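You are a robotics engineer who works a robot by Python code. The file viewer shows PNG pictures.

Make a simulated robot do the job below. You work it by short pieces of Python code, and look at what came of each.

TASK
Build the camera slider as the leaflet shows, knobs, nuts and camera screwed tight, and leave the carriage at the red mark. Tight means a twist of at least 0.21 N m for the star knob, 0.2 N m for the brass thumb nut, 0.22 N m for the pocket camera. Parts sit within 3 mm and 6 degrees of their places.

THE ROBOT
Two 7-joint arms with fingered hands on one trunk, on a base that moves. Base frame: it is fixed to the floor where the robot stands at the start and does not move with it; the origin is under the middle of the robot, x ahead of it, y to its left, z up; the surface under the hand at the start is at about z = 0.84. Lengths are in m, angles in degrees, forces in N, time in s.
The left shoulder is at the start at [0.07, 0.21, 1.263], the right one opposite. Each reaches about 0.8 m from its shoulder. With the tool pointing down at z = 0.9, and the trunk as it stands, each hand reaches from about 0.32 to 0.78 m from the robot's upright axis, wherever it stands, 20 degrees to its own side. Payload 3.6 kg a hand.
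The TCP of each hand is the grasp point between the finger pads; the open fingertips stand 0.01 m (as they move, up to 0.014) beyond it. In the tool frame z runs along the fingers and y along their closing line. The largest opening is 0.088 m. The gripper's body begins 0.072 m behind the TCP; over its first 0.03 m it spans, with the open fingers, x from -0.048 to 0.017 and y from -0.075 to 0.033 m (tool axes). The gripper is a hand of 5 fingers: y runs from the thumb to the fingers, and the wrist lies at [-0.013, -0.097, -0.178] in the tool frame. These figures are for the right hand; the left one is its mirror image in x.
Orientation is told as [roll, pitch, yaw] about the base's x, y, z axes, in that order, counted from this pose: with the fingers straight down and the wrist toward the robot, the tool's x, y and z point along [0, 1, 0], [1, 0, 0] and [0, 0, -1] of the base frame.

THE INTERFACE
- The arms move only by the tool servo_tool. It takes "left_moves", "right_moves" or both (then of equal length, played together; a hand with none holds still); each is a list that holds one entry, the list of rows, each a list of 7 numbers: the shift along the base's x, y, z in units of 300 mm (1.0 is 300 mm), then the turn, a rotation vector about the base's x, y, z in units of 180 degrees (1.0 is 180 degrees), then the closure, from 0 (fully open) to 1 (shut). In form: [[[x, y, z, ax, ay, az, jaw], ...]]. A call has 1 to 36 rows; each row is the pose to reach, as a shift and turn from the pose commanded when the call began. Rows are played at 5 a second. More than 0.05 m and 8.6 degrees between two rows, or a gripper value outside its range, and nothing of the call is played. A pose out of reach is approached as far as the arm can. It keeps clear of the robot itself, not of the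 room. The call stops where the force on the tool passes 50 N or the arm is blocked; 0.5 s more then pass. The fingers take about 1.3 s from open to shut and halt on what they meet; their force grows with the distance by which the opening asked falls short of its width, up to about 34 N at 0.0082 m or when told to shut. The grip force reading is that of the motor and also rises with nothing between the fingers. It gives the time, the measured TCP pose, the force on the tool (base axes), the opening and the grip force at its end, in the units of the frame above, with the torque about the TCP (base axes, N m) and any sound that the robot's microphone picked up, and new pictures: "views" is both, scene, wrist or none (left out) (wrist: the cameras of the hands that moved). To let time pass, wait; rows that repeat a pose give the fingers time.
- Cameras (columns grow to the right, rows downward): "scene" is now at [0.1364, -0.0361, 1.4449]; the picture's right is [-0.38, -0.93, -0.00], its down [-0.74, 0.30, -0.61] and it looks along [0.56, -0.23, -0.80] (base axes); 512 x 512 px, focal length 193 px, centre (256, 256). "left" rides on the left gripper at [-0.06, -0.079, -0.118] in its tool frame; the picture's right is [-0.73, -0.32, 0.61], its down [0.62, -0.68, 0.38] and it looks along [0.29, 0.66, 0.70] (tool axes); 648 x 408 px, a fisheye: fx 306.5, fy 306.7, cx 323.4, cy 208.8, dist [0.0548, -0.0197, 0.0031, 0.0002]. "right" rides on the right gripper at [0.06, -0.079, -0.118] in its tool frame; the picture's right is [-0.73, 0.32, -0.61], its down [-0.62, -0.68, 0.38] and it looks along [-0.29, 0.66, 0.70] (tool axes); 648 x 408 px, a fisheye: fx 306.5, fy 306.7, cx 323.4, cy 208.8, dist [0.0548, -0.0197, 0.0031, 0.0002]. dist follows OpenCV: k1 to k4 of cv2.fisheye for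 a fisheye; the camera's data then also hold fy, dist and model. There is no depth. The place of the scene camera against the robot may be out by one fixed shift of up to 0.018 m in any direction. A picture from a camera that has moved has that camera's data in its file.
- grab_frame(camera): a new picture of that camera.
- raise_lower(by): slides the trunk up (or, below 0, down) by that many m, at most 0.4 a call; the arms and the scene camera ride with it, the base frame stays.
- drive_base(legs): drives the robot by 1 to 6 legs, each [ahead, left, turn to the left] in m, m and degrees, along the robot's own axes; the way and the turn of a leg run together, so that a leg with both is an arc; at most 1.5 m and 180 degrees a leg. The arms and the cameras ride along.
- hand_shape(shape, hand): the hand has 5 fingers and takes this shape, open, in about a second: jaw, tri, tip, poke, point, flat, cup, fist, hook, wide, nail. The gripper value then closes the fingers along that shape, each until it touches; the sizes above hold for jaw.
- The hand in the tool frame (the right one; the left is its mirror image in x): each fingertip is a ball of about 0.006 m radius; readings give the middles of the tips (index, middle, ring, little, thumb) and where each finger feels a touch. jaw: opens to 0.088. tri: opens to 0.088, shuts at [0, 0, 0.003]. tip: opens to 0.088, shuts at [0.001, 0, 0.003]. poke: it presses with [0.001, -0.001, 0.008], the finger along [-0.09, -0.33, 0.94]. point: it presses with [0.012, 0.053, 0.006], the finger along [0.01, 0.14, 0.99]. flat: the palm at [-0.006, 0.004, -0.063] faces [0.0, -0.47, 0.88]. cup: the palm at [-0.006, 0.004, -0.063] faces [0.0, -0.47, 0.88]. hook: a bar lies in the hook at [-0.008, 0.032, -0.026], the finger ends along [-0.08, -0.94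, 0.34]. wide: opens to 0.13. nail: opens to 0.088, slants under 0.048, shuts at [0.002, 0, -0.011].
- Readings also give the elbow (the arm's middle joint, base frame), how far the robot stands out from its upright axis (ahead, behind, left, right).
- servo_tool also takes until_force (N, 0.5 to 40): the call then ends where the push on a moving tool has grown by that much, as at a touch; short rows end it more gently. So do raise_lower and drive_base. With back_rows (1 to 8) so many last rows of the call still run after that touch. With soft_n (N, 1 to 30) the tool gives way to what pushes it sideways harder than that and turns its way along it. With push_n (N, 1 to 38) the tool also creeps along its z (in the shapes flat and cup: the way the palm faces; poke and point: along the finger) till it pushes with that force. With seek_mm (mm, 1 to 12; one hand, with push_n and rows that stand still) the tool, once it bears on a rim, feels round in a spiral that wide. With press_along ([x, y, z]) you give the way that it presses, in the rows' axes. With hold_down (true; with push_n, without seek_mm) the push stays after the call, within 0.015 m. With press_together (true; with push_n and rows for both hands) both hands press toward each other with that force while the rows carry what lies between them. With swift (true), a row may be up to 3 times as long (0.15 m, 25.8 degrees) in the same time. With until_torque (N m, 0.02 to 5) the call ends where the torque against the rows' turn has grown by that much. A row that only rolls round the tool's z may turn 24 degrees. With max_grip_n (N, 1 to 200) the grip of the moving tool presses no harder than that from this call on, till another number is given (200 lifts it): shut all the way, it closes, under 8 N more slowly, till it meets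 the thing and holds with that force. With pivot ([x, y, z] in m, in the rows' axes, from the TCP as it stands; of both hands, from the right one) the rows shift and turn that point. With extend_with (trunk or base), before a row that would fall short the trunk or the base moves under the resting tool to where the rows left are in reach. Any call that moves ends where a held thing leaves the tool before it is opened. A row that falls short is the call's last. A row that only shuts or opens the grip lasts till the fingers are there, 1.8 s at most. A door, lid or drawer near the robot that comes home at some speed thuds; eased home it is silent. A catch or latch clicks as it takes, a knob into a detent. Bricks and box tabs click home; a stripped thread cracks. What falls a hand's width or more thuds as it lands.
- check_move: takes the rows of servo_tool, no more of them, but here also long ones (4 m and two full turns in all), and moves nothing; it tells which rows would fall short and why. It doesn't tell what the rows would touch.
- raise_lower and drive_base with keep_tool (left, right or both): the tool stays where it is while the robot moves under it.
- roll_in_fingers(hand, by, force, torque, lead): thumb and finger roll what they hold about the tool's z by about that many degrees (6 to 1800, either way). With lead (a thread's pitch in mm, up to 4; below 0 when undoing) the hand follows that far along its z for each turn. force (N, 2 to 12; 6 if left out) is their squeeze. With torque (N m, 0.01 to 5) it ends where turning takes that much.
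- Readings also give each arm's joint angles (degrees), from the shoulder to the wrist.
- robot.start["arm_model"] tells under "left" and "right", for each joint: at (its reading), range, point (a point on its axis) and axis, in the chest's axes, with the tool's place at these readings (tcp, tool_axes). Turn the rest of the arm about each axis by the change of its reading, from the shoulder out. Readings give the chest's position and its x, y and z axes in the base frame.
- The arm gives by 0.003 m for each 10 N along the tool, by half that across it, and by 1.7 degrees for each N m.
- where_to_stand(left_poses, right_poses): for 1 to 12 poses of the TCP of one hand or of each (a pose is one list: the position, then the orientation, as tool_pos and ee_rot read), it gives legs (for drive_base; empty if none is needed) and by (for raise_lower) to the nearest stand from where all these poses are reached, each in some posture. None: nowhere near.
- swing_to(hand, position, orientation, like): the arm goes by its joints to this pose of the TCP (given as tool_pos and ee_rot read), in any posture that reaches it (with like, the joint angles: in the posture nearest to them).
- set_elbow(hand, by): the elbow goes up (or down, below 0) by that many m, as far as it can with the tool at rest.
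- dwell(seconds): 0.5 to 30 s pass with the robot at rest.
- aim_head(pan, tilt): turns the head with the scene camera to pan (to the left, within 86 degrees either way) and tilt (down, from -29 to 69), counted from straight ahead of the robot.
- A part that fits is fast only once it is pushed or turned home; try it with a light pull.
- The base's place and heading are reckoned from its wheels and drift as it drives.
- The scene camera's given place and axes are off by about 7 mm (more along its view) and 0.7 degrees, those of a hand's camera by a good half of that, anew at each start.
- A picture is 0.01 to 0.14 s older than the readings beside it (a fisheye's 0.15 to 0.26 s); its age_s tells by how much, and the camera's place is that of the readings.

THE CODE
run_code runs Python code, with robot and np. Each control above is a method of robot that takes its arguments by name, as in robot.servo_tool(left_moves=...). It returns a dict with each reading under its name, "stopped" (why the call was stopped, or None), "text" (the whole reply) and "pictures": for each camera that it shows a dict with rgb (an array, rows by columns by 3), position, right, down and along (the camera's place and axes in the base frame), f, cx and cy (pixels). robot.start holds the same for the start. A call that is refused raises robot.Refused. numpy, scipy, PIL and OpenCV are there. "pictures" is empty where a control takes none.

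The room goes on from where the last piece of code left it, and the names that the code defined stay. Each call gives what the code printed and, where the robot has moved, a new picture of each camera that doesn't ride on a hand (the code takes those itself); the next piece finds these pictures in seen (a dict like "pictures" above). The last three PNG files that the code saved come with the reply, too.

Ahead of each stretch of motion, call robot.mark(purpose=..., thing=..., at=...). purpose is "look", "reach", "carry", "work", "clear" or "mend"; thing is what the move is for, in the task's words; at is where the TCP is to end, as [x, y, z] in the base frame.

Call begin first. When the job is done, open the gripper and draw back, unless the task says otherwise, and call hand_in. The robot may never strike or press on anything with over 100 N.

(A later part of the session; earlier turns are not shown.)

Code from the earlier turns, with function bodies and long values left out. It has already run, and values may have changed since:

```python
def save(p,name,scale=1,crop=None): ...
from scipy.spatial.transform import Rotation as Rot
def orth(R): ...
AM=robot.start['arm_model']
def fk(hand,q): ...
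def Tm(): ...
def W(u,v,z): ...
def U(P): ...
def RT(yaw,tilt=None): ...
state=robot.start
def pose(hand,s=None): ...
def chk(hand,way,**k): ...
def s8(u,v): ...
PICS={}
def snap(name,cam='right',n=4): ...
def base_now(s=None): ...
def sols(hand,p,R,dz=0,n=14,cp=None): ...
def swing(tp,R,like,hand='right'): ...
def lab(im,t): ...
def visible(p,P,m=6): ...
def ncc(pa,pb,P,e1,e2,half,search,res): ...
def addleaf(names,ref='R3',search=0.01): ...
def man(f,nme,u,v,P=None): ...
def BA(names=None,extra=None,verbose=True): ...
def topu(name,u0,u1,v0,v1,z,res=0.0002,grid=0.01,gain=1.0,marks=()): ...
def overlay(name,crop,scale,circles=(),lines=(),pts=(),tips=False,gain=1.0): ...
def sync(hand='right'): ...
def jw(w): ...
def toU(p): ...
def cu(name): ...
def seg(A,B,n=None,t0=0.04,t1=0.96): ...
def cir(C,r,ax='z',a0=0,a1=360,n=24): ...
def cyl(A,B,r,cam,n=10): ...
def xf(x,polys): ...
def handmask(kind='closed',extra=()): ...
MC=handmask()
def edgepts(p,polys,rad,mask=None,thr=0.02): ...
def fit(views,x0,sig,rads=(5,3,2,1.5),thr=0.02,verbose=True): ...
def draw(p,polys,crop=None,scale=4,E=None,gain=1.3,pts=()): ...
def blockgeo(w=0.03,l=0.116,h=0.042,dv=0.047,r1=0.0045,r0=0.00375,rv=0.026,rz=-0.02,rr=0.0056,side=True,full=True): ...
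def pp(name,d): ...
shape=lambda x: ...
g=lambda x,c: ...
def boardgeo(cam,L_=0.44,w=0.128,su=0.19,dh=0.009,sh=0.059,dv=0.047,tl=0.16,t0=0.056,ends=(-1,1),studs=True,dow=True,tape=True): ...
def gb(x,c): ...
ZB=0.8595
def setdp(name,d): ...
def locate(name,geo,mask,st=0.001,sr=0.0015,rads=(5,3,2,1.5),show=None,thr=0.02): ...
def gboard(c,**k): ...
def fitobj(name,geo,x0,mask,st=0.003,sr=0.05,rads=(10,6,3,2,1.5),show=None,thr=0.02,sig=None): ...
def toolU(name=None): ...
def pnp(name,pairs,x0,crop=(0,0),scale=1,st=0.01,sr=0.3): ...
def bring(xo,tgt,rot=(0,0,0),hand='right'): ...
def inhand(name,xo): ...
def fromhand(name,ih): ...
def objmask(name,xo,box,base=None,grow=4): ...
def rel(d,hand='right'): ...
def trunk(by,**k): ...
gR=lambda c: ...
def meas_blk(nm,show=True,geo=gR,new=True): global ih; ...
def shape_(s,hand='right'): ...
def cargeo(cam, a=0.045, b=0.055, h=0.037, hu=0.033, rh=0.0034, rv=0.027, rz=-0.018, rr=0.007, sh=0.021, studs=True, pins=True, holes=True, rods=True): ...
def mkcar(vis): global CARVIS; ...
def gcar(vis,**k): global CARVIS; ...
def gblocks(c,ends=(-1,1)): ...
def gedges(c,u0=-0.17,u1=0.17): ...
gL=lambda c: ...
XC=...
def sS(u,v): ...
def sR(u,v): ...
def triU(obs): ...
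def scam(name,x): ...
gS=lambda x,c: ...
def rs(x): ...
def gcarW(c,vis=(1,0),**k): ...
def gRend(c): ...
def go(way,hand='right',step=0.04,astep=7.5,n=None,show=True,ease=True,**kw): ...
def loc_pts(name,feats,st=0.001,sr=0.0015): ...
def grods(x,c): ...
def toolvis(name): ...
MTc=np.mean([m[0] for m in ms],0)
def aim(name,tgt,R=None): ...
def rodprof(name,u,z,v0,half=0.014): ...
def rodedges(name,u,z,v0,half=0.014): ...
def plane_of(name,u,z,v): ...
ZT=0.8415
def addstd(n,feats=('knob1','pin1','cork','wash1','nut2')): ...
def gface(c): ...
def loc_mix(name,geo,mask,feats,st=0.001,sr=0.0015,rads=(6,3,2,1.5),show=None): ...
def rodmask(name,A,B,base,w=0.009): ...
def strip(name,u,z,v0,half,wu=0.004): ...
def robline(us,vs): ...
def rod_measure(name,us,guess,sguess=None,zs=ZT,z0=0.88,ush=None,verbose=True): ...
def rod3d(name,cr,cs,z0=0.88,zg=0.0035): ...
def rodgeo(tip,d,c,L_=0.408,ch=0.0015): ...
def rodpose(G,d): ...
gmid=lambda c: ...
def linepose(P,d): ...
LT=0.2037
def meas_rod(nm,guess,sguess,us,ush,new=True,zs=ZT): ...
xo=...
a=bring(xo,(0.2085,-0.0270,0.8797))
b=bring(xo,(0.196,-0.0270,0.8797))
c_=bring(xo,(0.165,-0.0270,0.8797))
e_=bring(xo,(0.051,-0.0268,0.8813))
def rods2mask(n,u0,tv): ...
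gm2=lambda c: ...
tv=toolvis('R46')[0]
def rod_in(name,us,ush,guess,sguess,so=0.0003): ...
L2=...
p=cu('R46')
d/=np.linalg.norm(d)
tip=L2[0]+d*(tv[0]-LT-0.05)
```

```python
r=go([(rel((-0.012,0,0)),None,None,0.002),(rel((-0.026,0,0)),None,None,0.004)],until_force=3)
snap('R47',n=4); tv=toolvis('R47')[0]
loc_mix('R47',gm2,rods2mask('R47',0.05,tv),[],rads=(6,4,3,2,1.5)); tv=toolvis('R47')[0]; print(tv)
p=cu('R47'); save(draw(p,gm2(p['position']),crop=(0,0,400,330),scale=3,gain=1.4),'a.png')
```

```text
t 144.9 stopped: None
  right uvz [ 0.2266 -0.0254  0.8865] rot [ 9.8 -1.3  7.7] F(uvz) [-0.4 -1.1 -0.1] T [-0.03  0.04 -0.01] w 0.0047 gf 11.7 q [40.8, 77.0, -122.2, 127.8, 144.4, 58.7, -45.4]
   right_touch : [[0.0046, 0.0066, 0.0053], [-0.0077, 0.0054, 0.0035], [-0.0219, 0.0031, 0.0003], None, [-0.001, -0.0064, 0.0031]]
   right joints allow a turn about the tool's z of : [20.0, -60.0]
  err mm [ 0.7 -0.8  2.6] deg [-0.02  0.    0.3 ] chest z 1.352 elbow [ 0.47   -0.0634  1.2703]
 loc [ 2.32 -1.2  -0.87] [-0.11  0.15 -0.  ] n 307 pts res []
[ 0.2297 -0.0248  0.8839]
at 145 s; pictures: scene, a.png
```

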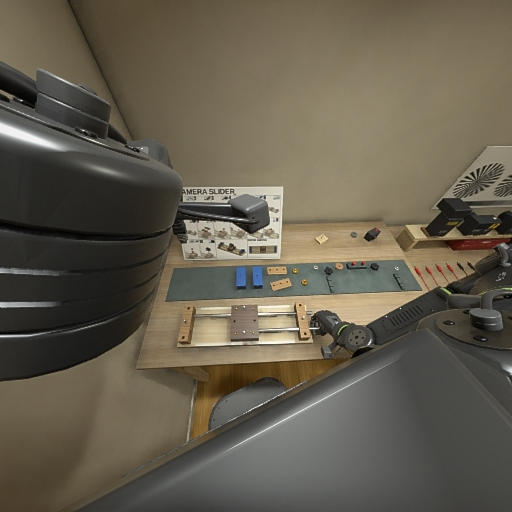

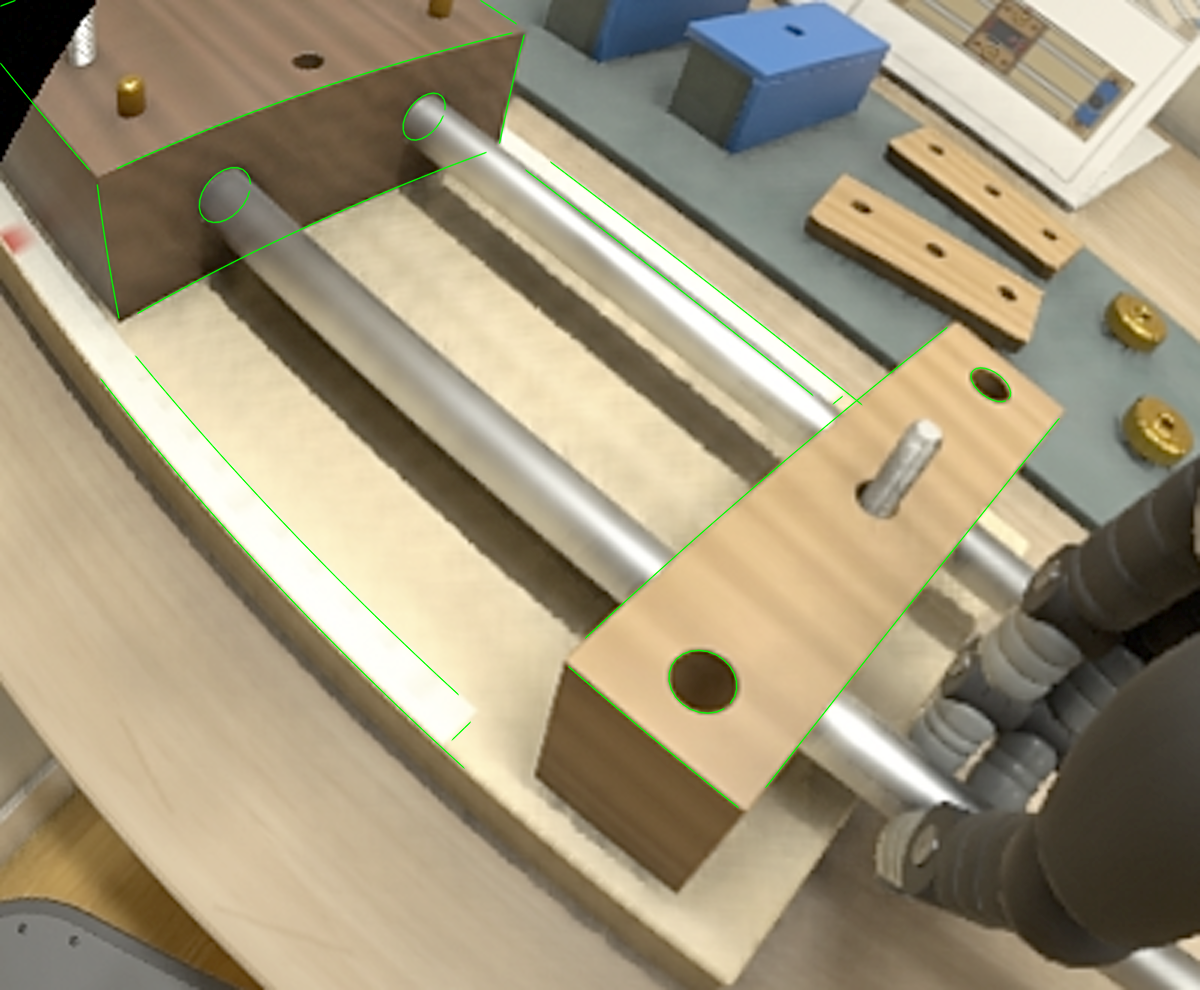

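```python
robot.mark(purpose='reach',thing='second rod, its rear end',at=list(W(0.456,-0.035,0.8815)))
r=go([(None,None,jw(0.027))],show=False)
RP=RT(3,[0,15,0])
a=aim('R47',(0.40,-0.0265,0.885),RP); b=aim('R47',(0.456,-0.0265,0.883),RP); c_=aim('R47',(0.456,-0.035,0.882),RP)
r=go([a+(None,0.04),b+(None,0.03),c_+(0.93,0.002)])
snap('R48',n=4); ok,vis=addstd('R48'); loc_mix('R48',gface,rods2mask('R48',0.2,[0.43]),ok); tv,Rv=toolvis('R48'); print(tv,(tv+Rv@np.array(r['right_fingertips'][0])),r['right_fingertips'][0])
save(overlay('R48',(0,0,460,380),2.5,tips=True,gain=1.2),'a.png')
```

```text
t 149.9 stopped: None
  right uvz [ 0.4536 -0.034   0.882 ] rot [15.  -0.9  2.6] F(uvz) [ 0.5  0.5 -0.5] T [0.01 0.01 0.02] w 0.0058 gf 0.0 q [30.9, 94.4, -124.6, 99.0, 92.8, 43.8, 15.5]
   right joints allow a turn about the tool's z of : [50.0, -280.0]
  err mm [0.5 0.6 0.8] deg [0.   0.22 0.07] chest z 1.3508 elbow [ 0.5051 -0.1138  1.3425]
 loc [-0.74 -0.7   0.79] [ 0.21 -0.13  0.05] n 60 pts res [0.3 0.2 0.9 0.7 0.9 0.2 0.  0.4 0.2 0.1]
[ 0.4552 -0.0339  0.8827] [ 0.4489 -0.0293  0.8807] [0.0054, 0.0048, 0.0035]
at 150 s; pictures: scene, a.png
```

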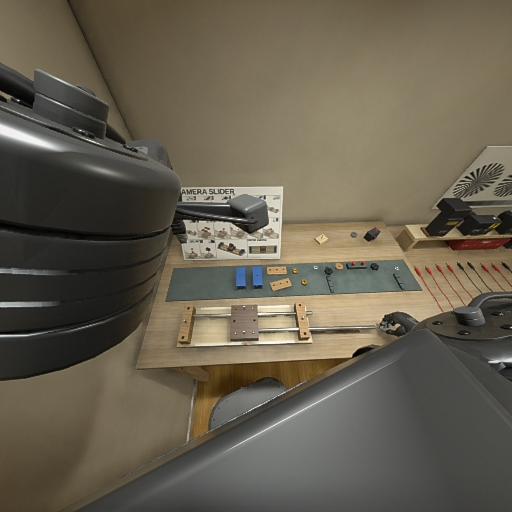

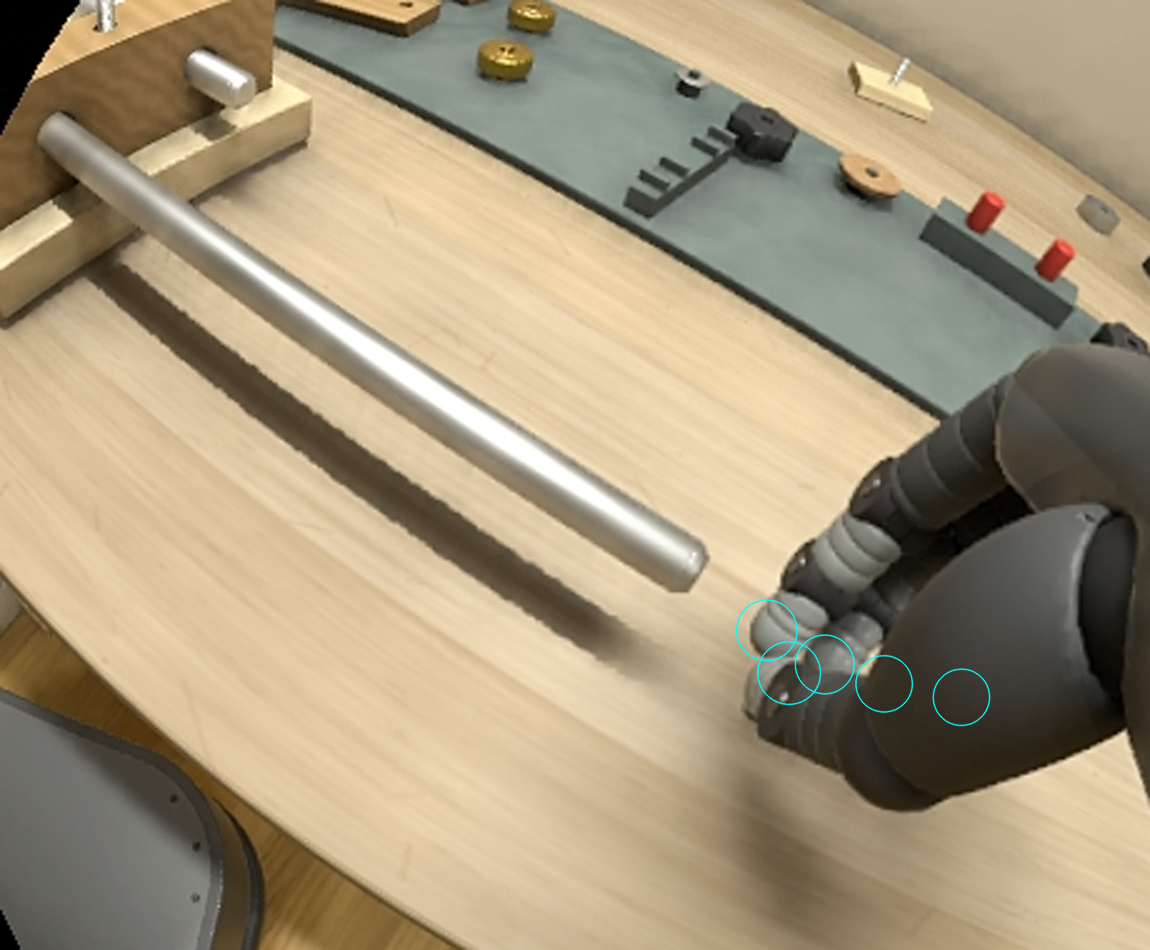

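```python
robot.mark(purpose='work',thing='second rod, pushed on',at=list(W(0.2465,-0.035,0.882)))
a=aim('R48',(0.44,-0.0345,0.8818)); b=aim('R48',(0.2455,-0.034,0.8828))
r=go([a+(None,0.005),b+(None,0.008)],until_force=3.5)
snap('R49',n=4); tv=toolvis('R49')[0]
loc_mix('R49',gm2,rods2mask('R49',-0.17,tv),[],rads=(6,4,3,2,1.5)); tv=toolvis('R49')[0]; print(tv)
p=cu('R49'); save(draw(p,gm2(p['position']),crop=(0,0,400,330),scale=3,gain=1.4),'a.png')
for tl in (8,15,22):
    RL=RT(7,[0,tl,0])
    chk('right',[(rel((0.01,0,0.07)),),(W(-0.11,0.027,0.94),RL),(W(-0.11,0.027,0.881),),(W(-0.14,0.027,0.883),),(W(-0.11,-0.027,0.91),),(W(-0.11,-0.027,0.881),),(W(-0.14,-0.027,0.883),)])
    for o in sols('right',W(-0.125,-0.027,0.883),RL,n=5): print('   ',round(o[0]),o[1].round(),o[2])
```

```text
t 158.7 stopped: None
  right uvz [ 0.2446 -0.0342  0.8838] rot [14.9 -0.9  2.6] F(uvz) [-0.5  0.2 -0.2] T [-0.02  0.02  0.03] w 0.0068 gf 0.0 q [32.5, 80.1, -117.0, 125.9, 137.2, 56.1, -34.4]
   right joints allow a turn about the tool's z of : [30.0, -290.0]
  err mm [0.8 0.5 2.2] deg [0.01 0.12 0.07] chest z 1.351 elbow [ 0.4825 -0.0775  1.2766]
 loc [ 3.66 -0.13 -0.92] [-0.08  0.12  0.11] n 291 pts res []
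[ 0.2491 -0.035   0.8816]
19 right hand would fall short: row 7 (row 7: joint 5 at its end (1 is at the shoulder); short by 0.013 m and 1.0 degrees; another posture of the arm reaches the last pose; with extend_with the robot looks for a place from which the rows are in reach)
right fingertips at the last pose, as now bent (base frame): [[0.479, 0.058, 0.882], [0.476, 0.045, 0.88], [0.474, 0.03, 0.881], [0.471, 0.016, 0.889], [0.46, 0.058, 0.882]]
    11 [ -9.  -4. -44. 101. -37. -70.  61.] [ 0.1858 -0.2519  1.0471]
    3 [   0.    5.  -55.  101.  150.   78. -107.] [ 0.2073 -0.193   1.0437]
19 right hand would fall short: row 8 (row 8: joint 5 at its end (1 is at the shoulder); short by 0.014 m and 1.0 degrees; another posture of the arm reaches the last pose; with extend_with the robot looks for a place from which the rows are in reach)
right fingertips at the last pose, as now bent (base frame): [[0.48, 0.058, 0.883], [0.476, 0.045, 0.879], [0.474, 0.031, 0.878], [0.471, 0.016, 0.885], [0.46, 0.058, 0.882]]
    16 [-10.   1. -44. 104. -34. -65.  67.] [ 0.2088 -0.2474  1.0453]
    4 [ 10.  14. -67. 104. 157.  77. -90.] [ 0.2367 -0.1357  1.0534]
    1 [  70.    1. -135.  104. -162.   80.  -24.] [0.1008 0.0477 1.2288]
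19 right hand would fall short: row 8, 9 (row 8: joint 5 at its end (1 is at the shoulder); short by 0.02 m and 1.0 degrees; another posture of the arm reaches the last pose; with extend_with the robot looks for a place from which the rows are in reach)
right fingertips at the last pose, as now bent (base frame): [[0.48, 0.058, 0.883], [0.477, 0.046, 0.878], [0.474, 0.032, 0.876], [0.471, 0.016, 0.88], [0.46, 0.058, 0.882]]
    14 [  3.  15. -61. 105. -27. -67.  90.] [ 0.2536 -0.1636  1.0495]
    14 [ -21.   -9.  -31.  105.  147.   49. -126.] [ 0.1855 -0.3117  1.0613]
    8 [  8.  17. -67. 105. 156.  69. -84.] [ 0.2559 -0.136   1.0555]
at 159 s; pictures: scene, a.png
```

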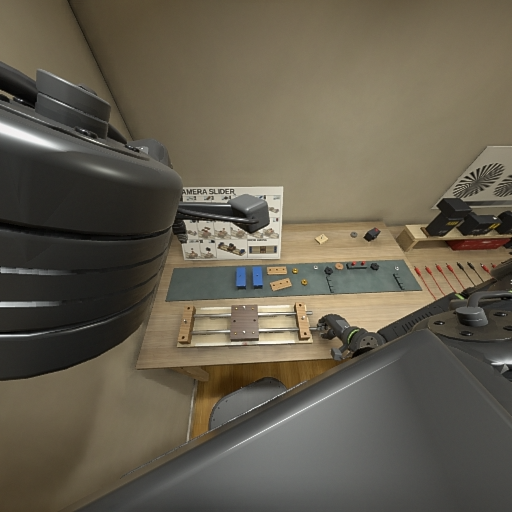

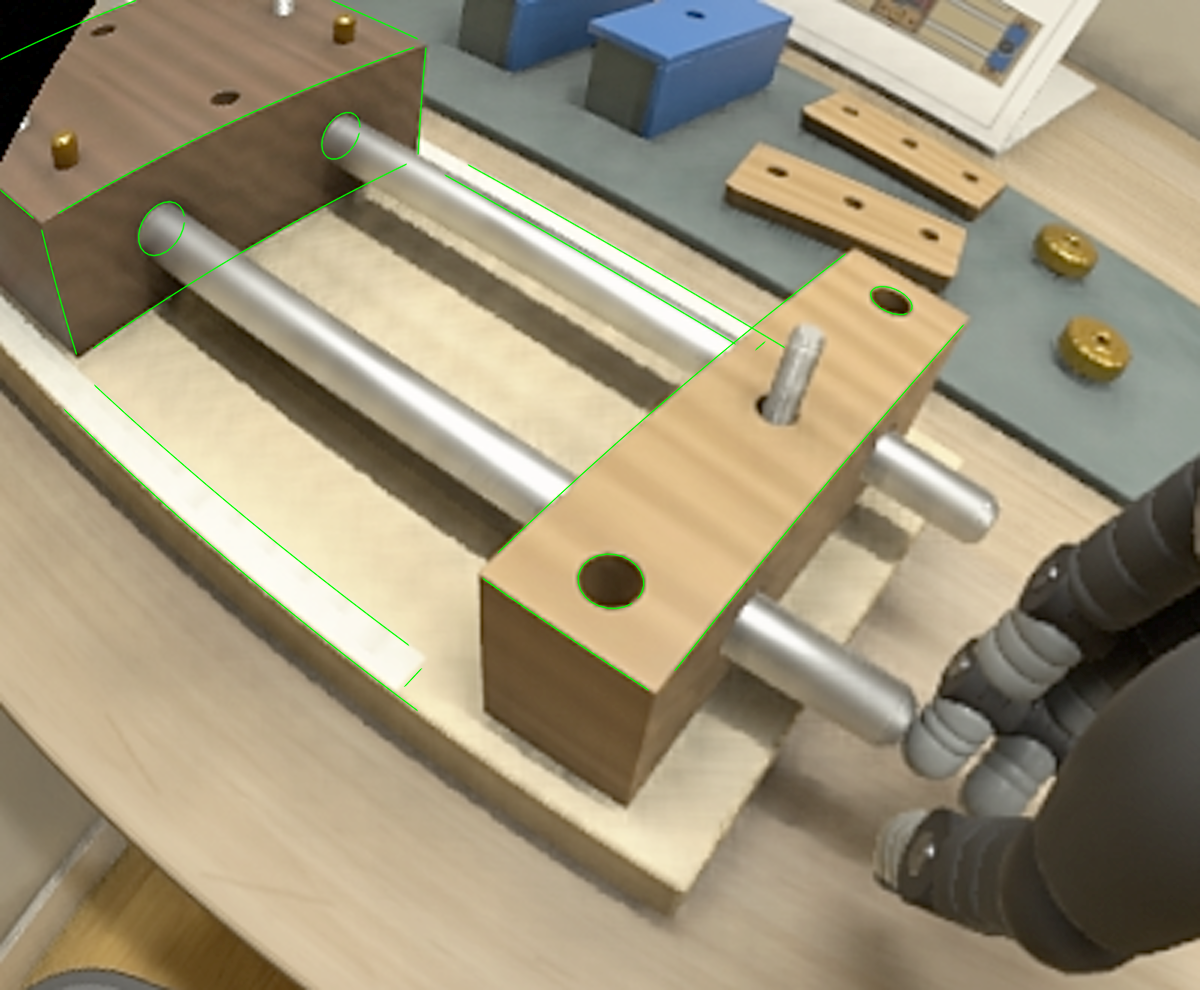

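```python
def zero_model(hand):
    m=AM[hand]; R=np.eye(3); t=np.zeros(3); ax=[];pt=[]
    for i in range(7):
        a=np.array(m['axis'][i]); a=a/np.linalg.norm(a); p=np.array(m['point'][i]); ax.append(R@a); pt.append(R@p+t)
        Ri=Rot.from_rotvec(a*np.radians(-m['at'][i])).as_matrix(); t=R@(p-Ri@p)+t; R=R@Ri
    return np.array(ax),np.array(pt),R@np.array(m['tcp'])+t,R@orth(np.array(m['tool_axes']).T)
ZM_={h:zero_model(h) for h in('left','right')}
def rv(a,q):
    K=np.array([[0,-a[2],a[1]],[a[2],0,-a[0]],[-a[1],a[0],0]]); return np.eye(3)+np.sin(q)*K+(1-np.cos(q))*K@K
def sub1(a,p,q):
    p=p-a*(a@p);q=q-a*(a@q); return np.arctan2(a@np.cross(p,q),p@q)
def euler3(R,a1,a2,a3):
    p=a3;q=R@a3; c=a1@a2; al=(c*(a2@p)-a1@q)/(c*c-1); be=(c*(a1@q)-a2@p)/(c*c-1); x=np.cross(a1,a2); g2=(1-al*al-be*be-2*al*be*c)/(x@x); out=[]
    for s in(1,-1):
        z=al*a1+be*a2+s*np.sqrt(max(g2,1e-12))*x; q2=sub1(a2,p,z); q1=sub1(a1,z,q); M=(rv(a1,q1)@rv(a2,q2)).T@R; out.append((q1,q2,sub1(a3,a2,M@a2)))
    return np.degrees(out)
from scipy.optimize import brentq
def allik(P,R,hand='right',cp=None,dz=0,psis=np.arange(0,360,6)):
    c,Rc=cp or base_now(); c=c+[0,0,dz]; ax,pt,t0,R0_=ZM_[hand]; lo,hi=np.array(AM[hand]['range']).T
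    P=Rc.T@(P-c); R=Rc.T@R; Wr=P+R@R0_.T@(pt[5]-t0); S_=pt[1]; D=np.linalg.norm(Wr-S_)
    w4=lambda q:rv(ax[3],np.radians(q))@(pt[5]-pt[3])+pt[3]-S_
    if not np.linalg.norm(w4(144))<D<np.linalg.norm(w4(11)): return []
    q4=brentq(lambda q:np.linalg.norm(w4(q))-D,11,144); a=w4(q4)/D; b=(Wr-S_)/D; e=pt[3]-S_; e=e-a*(e@a); e/=np.linalg.norm(e)
    dn=np.array([0,0,-1.]); dn=dn-b*(dn@b); dn/=np.linalg.norm(dn); out=[]; sg=-1 if hand=='right' else 1
    for ps in psis:
        e2=rv(b,sg*np.radians(-ps))@dn if False else rv(b,sg*np.radians(ps))@dn
        Rs=np.stack([b,e2,np.cross(b,e2)],1)@np.stack([a,e,np.cross(a,e)],0)
        sh=euler3(Rs,*ax[:3]); wr=euler3((Rs@rv(ax[3],np.radians(q4))).T@R@R0_.T,*ax[4:])
        for s in sh:
            for w in wr:
                q=np.r_[s,q4,w]; mg=np.min(np.minimum(q-lo,hi-q)); out.append((ps,int(abs(q[1])>90),int(q[5]>0),mg,q,U(c+Rc@(S_+Rs@(pt[3]-S_)))))
    return out
def table(P,R,label='',**k):
    o=allik(P,R,**k); print(label)
    if not o: print('   out of reach'); return
    for sb in(0,1):
        for wb in(0,1):
            g=[x for x in o if x[1]==sb and x[2]==wb and x[3]>2 and x[0]<=200]
            if g:
                b=max(g,key=lambda x:x[3]); ps=[int(x[0]) for x in g]; runs=[];s0=ps[0]
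                for p0,p1 in zip(ps,ps[1:]+[999]):
                    if p1-p0>6: runs.append('%d-%d'%(s0,p0)); s0=p1
                print('   sh%d wr%s psi %s best %d mg %.0f'%(sb,'NF'[wb],','.join(runs),b[0],b[3]),b[4].round(),b[5].round(2))
p_,R_=pose('right'); o=allik(p_,R_); b=min(o,key=lambda x:np.abs(x[4]-state['right_joint angles']).max()); print(b)
o=allik(p_,R_,psis=[90]); print(o[0][5])
```

```text
(np.int64(162), 0, 1, np.float64(18.19768658893028), array([  28.3533,   80.644 , -111.9508,  125.8023,  137.5242,   55.0042,  -35.1956]), array([ 0.4836, -0.0811,  1.2788]))
[ 0.4298 -0.3586  1.188 ]
at 159 s; pictures: none, as the robot has not moved
```

```python
def allik(P,R,hand='right',cp=None,dz=0,psis=np.arange(-130,131,5)):
    c,Rc=cp or base_now(); c=c+[0,0,dz]; ax,pt,t0,R0_=ZM_[hand]; lo,hi=np.array(AM[hand]['range']).T
    P=Rc.T@(P-c); R=Rc.T@R; Wr=P+R@R0_.T@(pt[5]-t0); S_=pt[1]; D=np.linalg.norm(Wr-S_)
    w4=lambda q:rv(ax[3],np.radians(q))@(pt[5]-pt[3])+pt[3]-S_
    if not np.linalg.norm(w4(144))<D<np.linalg.norm(w4(11)): return []
    q4=brentq(lambda q:np.linalg.norm(w4(q))-D,11,144); a=w4(q4)/D; b=(Wr-S_)/D; e=pt[3]-S_; e=e-a*(e@a); e/=np.linalg.norm(e)
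    sg=-1 if hand=='right' else 1
    dn=np.array([-0.3,sg,-0.0]); dn=dn-b*(dn@b); dn/=np.linalg.norm(dn); out=[]
    for ps in psis:
        e2=rv(b,sg*np.radians(ps))@dn
        Rs=np.stack([b,e2,np.cross(b,e2)],1)@np.stack([a,e,np.cross(a,e)],0)
        sh=euler3(Rs,*ax[:3]); wr=euler3((Rs@rv(ax[3],np.radians(q4))).T@R@R0_.T,*ax[4:])
        for s in sh:
            for w in wr:
                q=np.r_[s,q4,w]; mg=np.min(np.minimum(q-lo,hi-q)); out.append((ps,int(abs(q[1])>90),int(q[5]>0),mg,q,U(c+Rc@(S_+Rs@(pt[3]-S_)))))
    return out
def table(P,R,label='',shs=(0,),**k):
    o=allik(P,R,**k); print(label)
    if not o: print('   out of reach'); return
    for sb in shs:
        for wb in(0,1):
            g=[x for x in o if x[1]==sb and x[2]==wb and x[3]>2]
            if g:
                ps=[int(x[0]) for x in g]; runs=[];s0=ps[0]
                for p0,p1 in zip(ps,ps[1:]+[999]):
                    if p1-p0>5: runs.append((s0,p0)); s0=p1
                for a_,b_ in runs:
                    b=max([x for x in g if a_<=x[0]<=b_],key=lambda x:x[3])
                    print('   sh%d %s psi %d..%d best %d mg %.0f'%(sb,'NF'[wb],a_,b_,b[0],b[3]),b[4].round(),b[5].round(2))
b=min(allik(p_,R_),key=lambda x:np.abs(x[4]-state['right_joint angles']).max()); print(b)
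for dz in (0,-0.08):
    print('=== dz',dz)
    table(W(-0.125,-0.027,0.883),RT(7,[0,15,0]),'rodL near',dz=dz); table(W(-0.125,0.027,0.883),RT(7,[0,15,0]),'rodL far',dz=dz)
    table(W(-0.02,0.18,0.882),RT(94),'cap1 94',dz=dz); table(W(0.19,0,0.905),RT(94),'endR 94',dz=dz)
    for y in (-86,-45,0): table(W(0.047,0.18,0.882),RT(y),'cap2 %d'%y,dz=dz)
    table(W(-0.19,0,0.905),RT(94),'endL 94',dz=dz);table(W(-0.19,0,0.905),RT(184),'endL 184',dz=dz)
```

```text
(np.int64(20), 0, 1, np.float64(18.19768658893028), array([  22.6645,   80.9553, -105.7904,  125.8023,  137.5887,   54.3266,  -36.1035]), array([ 0.4855, -0.0856,  1.2782]))
=== dz 0
rodL near
   sh0 N psi -70..-5 best -45 mg 19 [-13.  -3. -41. 104. -35. -62.  62.] [ 0.2  -0.27  1.05]
   sh0 N psi 80..90 best 85 mg 4 [  75.   -5. -141.  104.   22.  -77.  163.] [0.07 0.04 1.25]
   sh0 F psi -70..-5 best -45 mg 19 [ -13.   -3.  -41.  104.  145.   62. -118.] [ 0.2  -0.27  1.05]
   sh0 F psi 80..90 best 85 mg 4 [  75.   -5. -141.  104. -158.   77.  -17.] [0.07 0.04 1.25]
rodL far
   sh0 N psi -75..80 best -50 mg 20 [ -6.  -3. -36. 100. -28. -61.  58.] [ 0.19 -0.23  1.04]
   sh0 F psi -75..-20 best -60 mg 14 [ -10.   -9.  -29.  100.  149.   57. -130.] [ 0.16 -0.26  1.05]
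   sh0 F psi 70..80 best 80 mg 5 [  79.   -1. -142.  100. -158.   69.  -19.] [0.09 0.06 1.27]
cap1 94
   sh0 N psi -70..45 best 15 mg 48 [ 60.  36. -97.  70. 110. -33. -59.] [0.28 0.06 1.21]
   sh0 F psi -70..55 best 15 mg 48 [ 60.  36. -97.  70. -70.  33. 121.] [0.28 0.06 1.21]
endR 94
   sh0 N psi -55..25 best -25 mg 27 [-31.  55.  -5. 117.  77. -53. -64.] [ 0.47 -0.18  1.18]
   sh0 F psi -55..25 best -25 mg 27 [ -31.   55.   -5.  117. -103.   53.  116.] [ 0.47 -0.18  1.18]
cap2 -86
   sh0 N psi 55..65 best 60 mg 5 [  80.    8. -139.   63.   94.  -76.  166.] [0.13 0.08 1.27]
   sh0 F psi 55..65 best 60 mg 5 [  80.    8. -139.   63.  -86.   76.  -14.] [0.13 0.08 1.27]
cap2 -45
   sh0 N psi -95..-95 best -95 mg 3 [ 10. -20.   4.  84. -54. -77.  67.] [ 0.09 -0.17  1.07]
   sh0 N psi 45..65 best 55 mg 8 [  80.   18. -135.   84.   59.  -73.  153.] [0.18 0.09 1.28]
   sh0 F psi -95..-95 best -95 mg 3 [  10.  -20.    4.   84.  126.   77. -113.] [ 0.09 -0.17  1.07]
   sh0 F psi 45..65 best 55 mg 8 [  80.   18. -135.   84. -121.   73.  -27.] [0.18 0.09 1.28]
cap2 0
   sh0 N psi -100..55 best 40 mg 20 [  74.   35. -125.   96.   23.  -61.  121.] [0.27 0.08 1.26]
   sh0 F psi -95..-75 best -90 mg 7 [   2.  -12.    4.   96.  157.   62. -163.] [ 0.14 -0.2   1.05]
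   sh0 F psi 25..55 best 50 mg 9 [  80.   30. -136.   96. -155.   58.  -51.] [0.25 0.09 1.28]
endL 94
   sh0 N psi -75..75 best 15 mg 40 [ 51.  17. -91.  88.  50. -41.   5.] [0.19 0.03 1.16]
   sh0 F psi -65..-10 best -30 mg 17 [  22.    7.  -51.   88. -144.   63.  155.] [ 0.18 -0.08  1.07]
   sh0 F psi 25..70 best 50 mg 24 [  75.   10. -123.   88. -133.   22. -143.] [0.14 0.07 1.25]
endL 184
   sh0 N psi 35..70 best 55 mg 7 [  70.  -16. -128.   35.  142.  -74. -126.] [ 0.02 -0.    1.24]
   sh0 F psi 35..70 best 55 mg 7 [  70.  -16. -128.   35.  -38.   74.   54.] [ 0.02 -0.    1.24]
=== dz -0.08
rodL near
   sh0 N psi -70..-45 best -60 mg 11 [-18. -12. -37. 117. -37. -70.  46.] [ 0.16 -0.31  0.98]
   sh0 N psi 90..90 best 90 mg 3 [  91.   -7. -139.  117.   33.  -78.  168.] [0.05 0.05 1.26]
   sh0 F psi -70..-45 best -60 mg 11 [ -18.  -12.  -37.  117.  143.   70. -134.] [ 0.16 -0.31  0.98]
   sh0 F psi 90..100 best 95 mg 5 [  94.  -10. -141.  117. -146.   76.   -8.] [0.04 0.04 1.27]
rodL far
   sh0 N psi -75..-50 best -65 mg 10 [ -9. -12. -31. 113. -30. -71.  43.] [ 0.15 -0.26  0.97]
   sh0 N psi 60..90 best 75 mg 8 [  90.    3. -137.  113.   29.  -73.  158.] [0.1  0.07 1.25]
   sh0 F psi -75..-50 best -65 mg 10 [  -9.  -12.  -31.  113.  150.   71. -137.] [ 0.15 -0.26  0.97]
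   sh0 F psi 60..90 best 75 mg 8 [  90.    3. -137.  113. -151.   73.  -22.] [0.1  0.07 1.25]
cap1 94
   sh0 N psi -50..45 best 15 mg 46 [  71.   42. -100.   84.  105.  -35.  -46.] [0.31 0.07 1.18]
   sh0 F psi -50..50 best 20 mg 40 [  75.   42. -107.   84.  -69.   32.  132.] [0.3  0.07 1.2 ]
endR 94
   sh0 N psi -45..5 best -30 mg 14 [-36.  53.  12. 130.  79. -65. -56.] [ 0.48 -0.2   1.11]
   sh0 N psi 125..125 best 125 mg 3 [100.  -4. 144. 130. -75. -78. 161.] [0.1  0.07 1.3 ]
   sh0 F psi -45..5 best -30 mg 14 [ -36.   53.   12.  130. -101.   65.  124.] [ 0.48 -0.2   1.11]
   sh0 F psi 125..125 best 125 mg 3 [100.  -4. 144. 130. 105.  78. -19.] [0.1  0.07 1.3 ]
cap2 -86
   sh0 N psi 60..60 best 60 mg 3 [  94.   11. -141.   78.   99.  -78.  168.] [0.14 0.09 1.27]
   sh0 F psi 60..60 best 60 mg 3 [  94.   11. -141.   78.  -81.   78.  -12.] [0.14 0.09 1.27]
cap2 -45
   sh0 N psi 50..60 best 55 mg 6 [  94.   20. -138.   97.   66.  -75.  154.] [0.19 0.1  1.27]
   sh0 F psi 50..60 best 55 mg 6 [  94.   20. -138.   97. -114.   75.  -26.] [0.19 0.1  1.27]
cap2 0
   sh0 N psi -100..-85 best -95 mg 6 [  4. -15.   4. 109. -24. -75.  11.] [ 0.12 -0.19  0.98]
   sh0 N psi 5..55 best 40 mg 16 [  88.   38. -130.  109.   31.  -65.  120.] [0.29 0.09 1.25]
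   sh0 F psi -95..-85 best -90 mg 4 [   4.  -11.    1.  109.  158.   77. -165.] [ 0.14 -0.18  0.97]
   sh0 F psi 5..55 best 40 mg 15 [  88.   38. -130.  109. -149.   65.  -60.] [0.29 0.09 1.25]
endL 94
   sh0 N psi -40..80 best 25 mg 41 [  71.   19. -103.  100.   56.  -40.   20.] [0.18 0.08 1.17]
   sh0 F psi -40..-25 best -30 mg 6 [  30.   10.  -54.  100. -140.   73.  166.] [ 0.18 -0.05  1.01]
   sh0 F psi 10..70 best 45 mg 27 [  85.   13. -120.  100. -126.   27. -144.] [0.15 0.09 1.23]
endL 184
   sh0 N psi 30..65 best 55 mg 10 [  86.  -11. -128.   56.  149.  -71. -119.] [0.04 0.04 1.23]
   sh0 F psi 30..75 best 60 mg 11 [  88.  -12. -132.   56.  -26.   69.   59.] [0.03 0.03 1.24]
at 159 s; pictures: none, as the robot has not moved
```

```python
def simswing(q0,q1,n=10,hand='right'):
    c,Rc=base_now(); q0=np.array(q0); zmin=9
    for t in np.linspace(0,1,n+1):
        q=q0+(np.array(q1)-q0)*t; p,R,pts=fk(hand,q); cam=c+Rc@(p+R@MTc)
        print('  %.1f tcp'%t,U(c+Rc@p).round(3),'wrist',U(c+Rc@pts[5]).round(3),'elbow',U(c+Rc@pts[3]).round(2),'cam',U(cam).round(2),'z',(R[:,2]@Tm()).round(2))
RL=RT(7,[0,15,0])
def near(P,R,q,**k): return min(allik(P,R,**k),key=lambda x:np.linalg.norm(x[4]-q))
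s0=near(W(0.255,-0.02,0.97),RT(3,[0,15,0]),state['right_joint angles']); print(s0)
for P in [(-0.11,0.027,0.96)]:
    table(W(*P),RL,str(P))
    for ps in (-35,-10,30):
        g=[x for x in allik(W(*P),RL,psis=[ps]) if x[1]==0 and x[2]==0][0]; print(g[0],g[3].round(),g[4].round()); simswing(s0[4],g[4],6)
```

```text
(np.int64(15), 1, 1, np.float64(3.3058628385684585), array([  33.514 ,   98.264 , -108.4171,  140.6941,  144.7571,   46.8001,  -44.414 ]), array([ 0.5076, -0.1188,  1.3601]))
(-0.11, 0.027, 0.96)
   sh0 N psi -80..-45 best -65 mg 10 [-11. -10. -30. 115. -28. -71.  42.] [ 0.16 -0.27  1.05]
   sh0 N psi 60..85 best 75 mg 8 [  90.    4. -138.  115.   27.  -73.  159.] [0.11 0.08 1.33]
   sh0 F psi -80..-45 best -65 mg 10 [ -11.  -10.  -30.  115.  152.   71. -138.] [ 0.16 -0.27  1.05]
   sh0 F psi 60..85 best 75 mg 8 [  90.    4. -138.  115. -153.   73.  -21.] [0.11 0.08 1.33]
-35 -0.0 [  4.   9. -47. 115. -19. -81.  66.]
  0.0 tcp [ 0.255 -0.02   0.97 ] wrist [ 0.318 -0.116  1.137] elbow [ 0.51 -0.12  1.36] cam [ 0.23 -0.1   1.09] z [-0.26  0.   -0.97]
  0.2 tcp [ 0.099 -0.056  0.992] wrist [ 0.262 -0.094  1.106] elbow [ 0.49 -0.08  1.29] cam [ 0.17 -0.12  1.11] z [-0.61 -0.23 -0.75]
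  0.3 tcp [ 0.014 -0.127  1.005] wrist [ 0.195 -0.083  1.086] elbow [ 0.45 -0.06  1.22] cam [ 0.12 -0.15  1.1 ] z [-0.58 -0.52 -0.63]
  0.5 tcp [-0.037 -0.161  0.985] wrist [ 0.124 -0.08   1.08 ] elbow [ 0.4  -0.06  1.16] cam [ 0.07 -0.16  1.09] z [-0.4  -0.59 -0.7 ]
  0.7 tcp [-0.089 -0.131  0.957] wrist [ 0.057 -0.08   1.088] elbow [ 0.35 -0.08  1.11] cam [ 0.   -0.16  1.07] z [-0.3  -0.44 -0.85]
  0.8 tcp [-0.126 -0.053  0.95 ] wrist [ 0.001 -0.077  1.106] elbow [ 0.29 -0.12  1.07] cam [-0.08 -0.12  1.07] z [-0.29 -0.21 -0.93]
  1.0 tcp [-0.11   0.027  0.96 ] wrist [-0.041 -0.068  1.125] elbow [ 0.23 -0.16  1.05] cam [-0.13 -0.06  1.08] z [-0.26  0.   -0.97]
-10 -5.0 [ 22.  21. -66. 115.  -8. -86.  88.]
  0.0 tcp [ 0.255 -0.02   0.97 ] wrist [ 0.318 -0.116  1.137] elbow [ 0.51 -0.12  1.36] cam [ 0.23 -0.1   1.09] z [-0.26  0.   -0.97]
  0.2 tcp [ 0.111 -0.054  0.99 ] wrist [ 0.271 -0.092  1.109] elbow [ 0.49 -0.08  1.3 ] cam [ 0.18 -0.12  1.11] z [-0.62 -0.25 -0.75]
  0.3 tcp [ 0.038 -0.124  0.997] wrist [ 0.213 -0.076  1.088] elbow [ 0.46 -0.06  1.25] cam [ 0.14 -0.14  1.11] z [-0.54 -0.59 -0.6 ]
  0.5 tcp [ 0.006 -0.16   0.968] wrist [ 0.148 -0.067  1.079] elbow [ 0.42 -0.04  1.19] cam [ 0.09 -0.15  1.09] z [-0.28 -0.7  -0.66]
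  0.7 tcp [-0.031 -0.134  0.929] wrist [ 0.082 -0.064  1.083] elbow [ 0.37 -0.04  1.15] cam [ 0.02 -0.14  1.07] z [-0.12 -0.57 -0.81]
  0.8 tcp [-0.08  -0.059  0.921] wrist [ 0.017 -0.065  1.099] elbow [ 0.31 -0.05  1.11] cam [-0.06 -0.11  1.06] z [-0.14 -0.33 -0.94]
  1.0 tcp [-0.11   0.027  0.96 ] wrist [-0.041 -0.068  1.125] elbow [ 0.25 -0.07  1.08] cam [-0.13 -0.06  1.08] z [-0.26  0.   -0.97]
30 -5.0 [  58.   24. -103.  115.   10.  -86.  122.]
  0.0 tcp [ 0.255 -0.02   0.97 ] wrist [ 0.318 -0.116  1.137] elbow [ 0.51 -0.12  1.36] cam [ 0.23 -0.1   1.09] z [-0.26  0.   -0.97]
  0.2 tcp [ 0.115 -0.054  0.989] wrist [ 0.274 -0.092  1.109] elbow [ 0.49 -0.08  1.31] cam [ 0.18 -0.11  1.11] z [-0.65 -0.28 -0.7 ]
  0.3 tcp [ 0.047 -0.124  0.998] wrist [ 0.22  -0.071  1.091] elbow [ 0.46 -0.05  1.26] cam [ 0.14 -0.12  1.12] z [-0.57 -0.66 -0.49]
  0.5 tcp [ 0.03  -0.166  0.971] wrist [ 0.158 -0.056  1.083] elbow [ 0.41 -0.01  1.22] cam [ 0.09 -0.12  1.1 ] z [-0.24 -0.84 -0.49]
  0.7 tcp [ 0.014 -0.144  0.926] wrist [ 0.092 -0.049  1.087] elbow [0.35 0.02 1.2 ] cam [ 0.03 -0.12  1.07] z [-0.   -0.76 -0.65]
  0.8 tcp [-0.033 -0.065  0.908] wrist [ 0.025 -0.052  1.102] elbow [0.29 0.04 1.19] cam [-0.05 -0.1   1.05] z [-0.01 -0.47 -0.88]
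  1.0 tcp [-0.11   0.027  0.96 ] wrist [-0.041 -0.068  1.125] elbow [0.22 0.05 1.19] cam [-0.13 -0.06  1.08] z [-0.26  0.   -0.97]
at 159 s; pictures: none, as the robot has not moved
```

```python
P=W(-0.11,0.027,0.955)
g=[x for x in allik(P,RL,psis=[-58]) if x[1]==0 and x[2]==0][0]; print(g[3],g[4].round())
robot.mark(purpose='reach',thing='far rod, to guide its tip into the left block',at=list(W(-0.11,0.027,0.881)))
r=go([(rel((0.008,0.002,0.01)),None,None),(rel((0.01,0.015,0.08)),None,jw(0.026),0.035)],ease=False)
r=swing(P,RL,g[4])
r=go([(W(-0.11,0.027,0.915),None,None,0.02)])
snap('R50',n=6); save(overlay('R50',(0,0,560,408),2.4,tips=True,gain=1.2),'a.png')
```

```text
8.384639649525155 [ -8.  -5. -34. 115. -27. -73.  48.]
t 160.7 stopped: None
  right uvz [ 0.2543 -0.0195  0.9618] rot [15.  -0.9  2.6] F(uvz) [ 0.1 -0.5 -0.7] T [-0.01  0.01  0.01] w 0.0271 gf 0.1 q [35.9, 96.5, -111.9, 139.8, 143.9, 48.4, -43.9]
   right joints allow a turn about the tool's z of : [20.0, -40.0]
  err mm [0.4 0.3 0.2] deg [0.   0.22 0.07] chest z 1.351 elbow [ 0.5061 -0.1144  1.3524]
t 164.1 stopped: None
  right uvz [-0.1107  0.0269  0.9556] rot [14.9 -1.7  6.9] F(uvz) [ 0.4 -0.3  0.6] T [ 0.   -0.01  0.  ] w 0.0272 gf 0.0 q [-5.8, -0.8, -36.9, 114.5, -24.9, -74.4, 52.9]
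  err mm [-0.7 -0.1  0.6] deg [-0.11 -0.01  0.1 ] chest z 1.3541 elbow [ 0.1967 -0.2261  1.0467]
t 165.4 stopped: None
  right uvz [-0.1097  0.0264  0.9139] rot [14.9 -1.7  6.9] F(uvz) [ 1.   0.2 -0.1] T [ 0.01 -0.02 -0.02] w 0.0272 gf 0.0 q [-7.1, 0.0, -36.5, 108.0, -25.9, -66.9, 56.1]
   right joints allow a turn about the tool's z of : [10.0, -310.0]
  err mm [ 0.3 -0.6 -1.1] deg [-0.11 -0.01  0.1 ] chest z 1.3541 elbow [ 0.2028 -0.2276  1.0461]
at 165 s; pictures: scene, a.png
```

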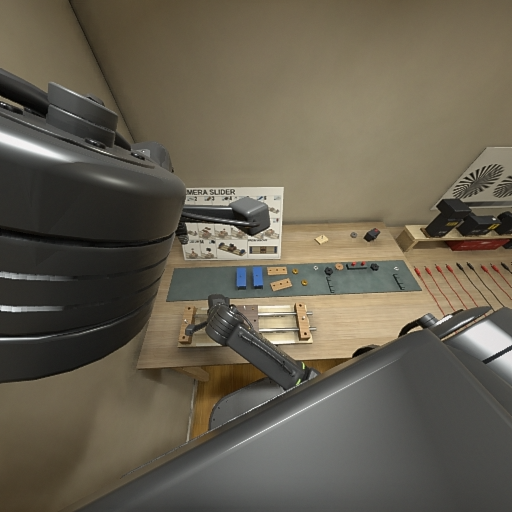

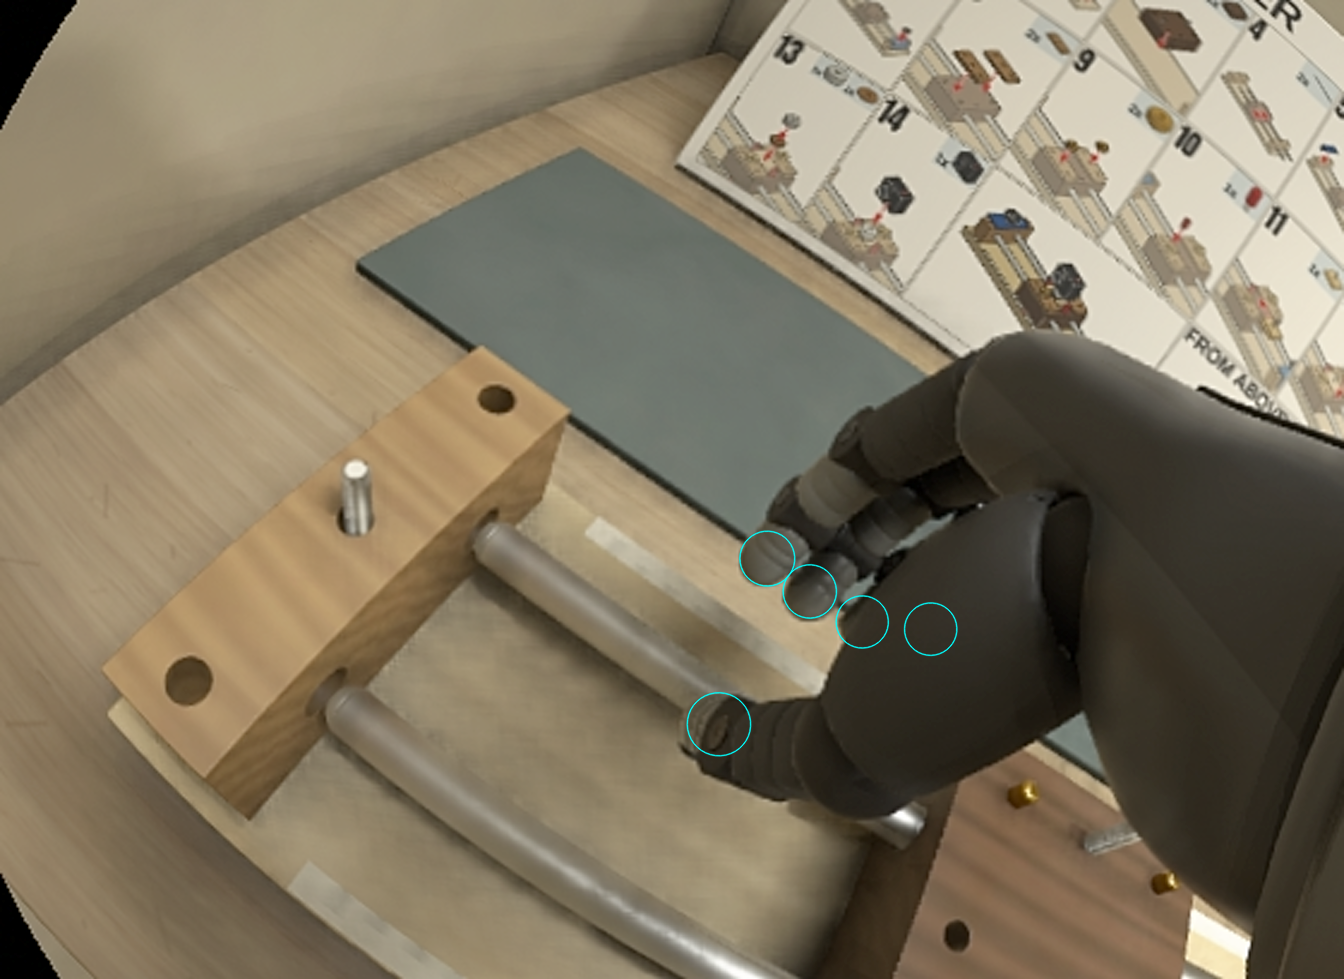

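```python
import inspect
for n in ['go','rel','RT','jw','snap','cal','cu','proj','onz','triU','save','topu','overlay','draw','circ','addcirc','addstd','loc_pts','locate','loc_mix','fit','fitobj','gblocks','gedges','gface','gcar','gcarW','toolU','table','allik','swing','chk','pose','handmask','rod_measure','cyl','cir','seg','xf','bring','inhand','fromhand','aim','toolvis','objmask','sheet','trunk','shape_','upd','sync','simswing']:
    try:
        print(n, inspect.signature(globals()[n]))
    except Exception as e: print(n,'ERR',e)
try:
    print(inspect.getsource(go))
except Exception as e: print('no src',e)
save(PICS['R50']['rgb'],'a.png',2)
```

```text
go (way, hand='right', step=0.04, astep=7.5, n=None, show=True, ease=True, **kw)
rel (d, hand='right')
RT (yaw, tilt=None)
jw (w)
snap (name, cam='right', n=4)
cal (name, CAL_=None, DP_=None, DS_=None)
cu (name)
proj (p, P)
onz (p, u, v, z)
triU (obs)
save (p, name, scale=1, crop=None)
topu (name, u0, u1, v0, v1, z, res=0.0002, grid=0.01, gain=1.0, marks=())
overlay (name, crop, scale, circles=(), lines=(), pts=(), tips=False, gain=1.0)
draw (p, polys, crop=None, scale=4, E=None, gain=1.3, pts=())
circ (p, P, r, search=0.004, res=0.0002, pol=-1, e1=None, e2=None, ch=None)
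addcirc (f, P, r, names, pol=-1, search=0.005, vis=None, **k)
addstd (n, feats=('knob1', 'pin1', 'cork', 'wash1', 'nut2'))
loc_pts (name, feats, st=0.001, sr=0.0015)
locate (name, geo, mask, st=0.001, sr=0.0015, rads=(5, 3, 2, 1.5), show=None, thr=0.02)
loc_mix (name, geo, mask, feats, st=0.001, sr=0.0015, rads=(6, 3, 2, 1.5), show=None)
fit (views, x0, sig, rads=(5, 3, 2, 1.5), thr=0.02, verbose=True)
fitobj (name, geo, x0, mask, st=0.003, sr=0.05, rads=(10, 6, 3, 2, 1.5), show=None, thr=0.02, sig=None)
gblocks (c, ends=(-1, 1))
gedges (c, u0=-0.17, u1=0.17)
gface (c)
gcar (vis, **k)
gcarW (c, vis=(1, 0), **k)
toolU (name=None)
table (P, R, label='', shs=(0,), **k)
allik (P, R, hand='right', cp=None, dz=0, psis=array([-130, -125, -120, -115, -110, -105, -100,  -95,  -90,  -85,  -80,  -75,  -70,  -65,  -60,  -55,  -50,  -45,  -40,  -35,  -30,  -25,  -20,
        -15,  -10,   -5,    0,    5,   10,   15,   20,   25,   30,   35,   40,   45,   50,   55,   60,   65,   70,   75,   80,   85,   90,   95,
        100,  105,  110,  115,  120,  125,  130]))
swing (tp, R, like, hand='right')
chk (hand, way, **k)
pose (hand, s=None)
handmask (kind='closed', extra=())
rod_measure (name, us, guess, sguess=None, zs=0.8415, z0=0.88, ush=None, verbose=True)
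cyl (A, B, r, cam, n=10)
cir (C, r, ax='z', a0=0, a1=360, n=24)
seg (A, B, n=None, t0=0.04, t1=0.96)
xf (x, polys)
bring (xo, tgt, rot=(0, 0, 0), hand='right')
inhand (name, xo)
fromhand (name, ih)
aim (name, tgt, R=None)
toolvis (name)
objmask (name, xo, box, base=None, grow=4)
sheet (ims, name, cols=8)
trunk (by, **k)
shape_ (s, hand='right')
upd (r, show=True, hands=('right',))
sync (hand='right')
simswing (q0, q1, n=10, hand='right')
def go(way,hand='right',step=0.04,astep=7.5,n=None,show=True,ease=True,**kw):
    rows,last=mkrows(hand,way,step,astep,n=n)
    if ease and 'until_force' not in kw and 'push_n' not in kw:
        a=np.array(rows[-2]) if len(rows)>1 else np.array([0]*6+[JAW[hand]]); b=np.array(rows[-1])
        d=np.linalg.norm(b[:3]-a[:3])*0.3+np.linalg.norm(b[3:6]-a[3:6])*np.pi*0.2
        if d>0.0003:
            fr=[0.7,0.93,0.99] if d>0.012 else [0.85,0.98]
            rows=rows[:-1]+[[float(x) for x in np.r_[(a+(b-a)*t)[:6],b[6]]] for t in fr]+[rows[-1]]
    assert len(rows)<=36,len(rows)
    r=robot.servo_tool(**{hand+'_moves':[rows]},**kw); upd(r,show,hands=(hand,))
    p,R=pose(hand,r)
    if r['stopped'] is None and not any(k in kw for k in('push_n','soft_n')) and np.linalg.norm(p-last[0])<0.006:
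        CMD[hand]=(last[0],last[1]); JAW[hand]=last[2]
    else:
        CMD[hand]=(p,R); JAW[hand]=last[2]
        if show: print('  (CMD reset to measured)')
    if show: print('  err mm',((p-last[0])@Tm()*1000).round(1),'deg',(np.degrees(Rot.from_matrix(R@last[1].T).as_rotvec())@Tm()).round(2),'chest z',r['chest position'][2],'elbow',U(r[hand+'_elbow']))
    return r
at 165 s; pictures: a.png
```

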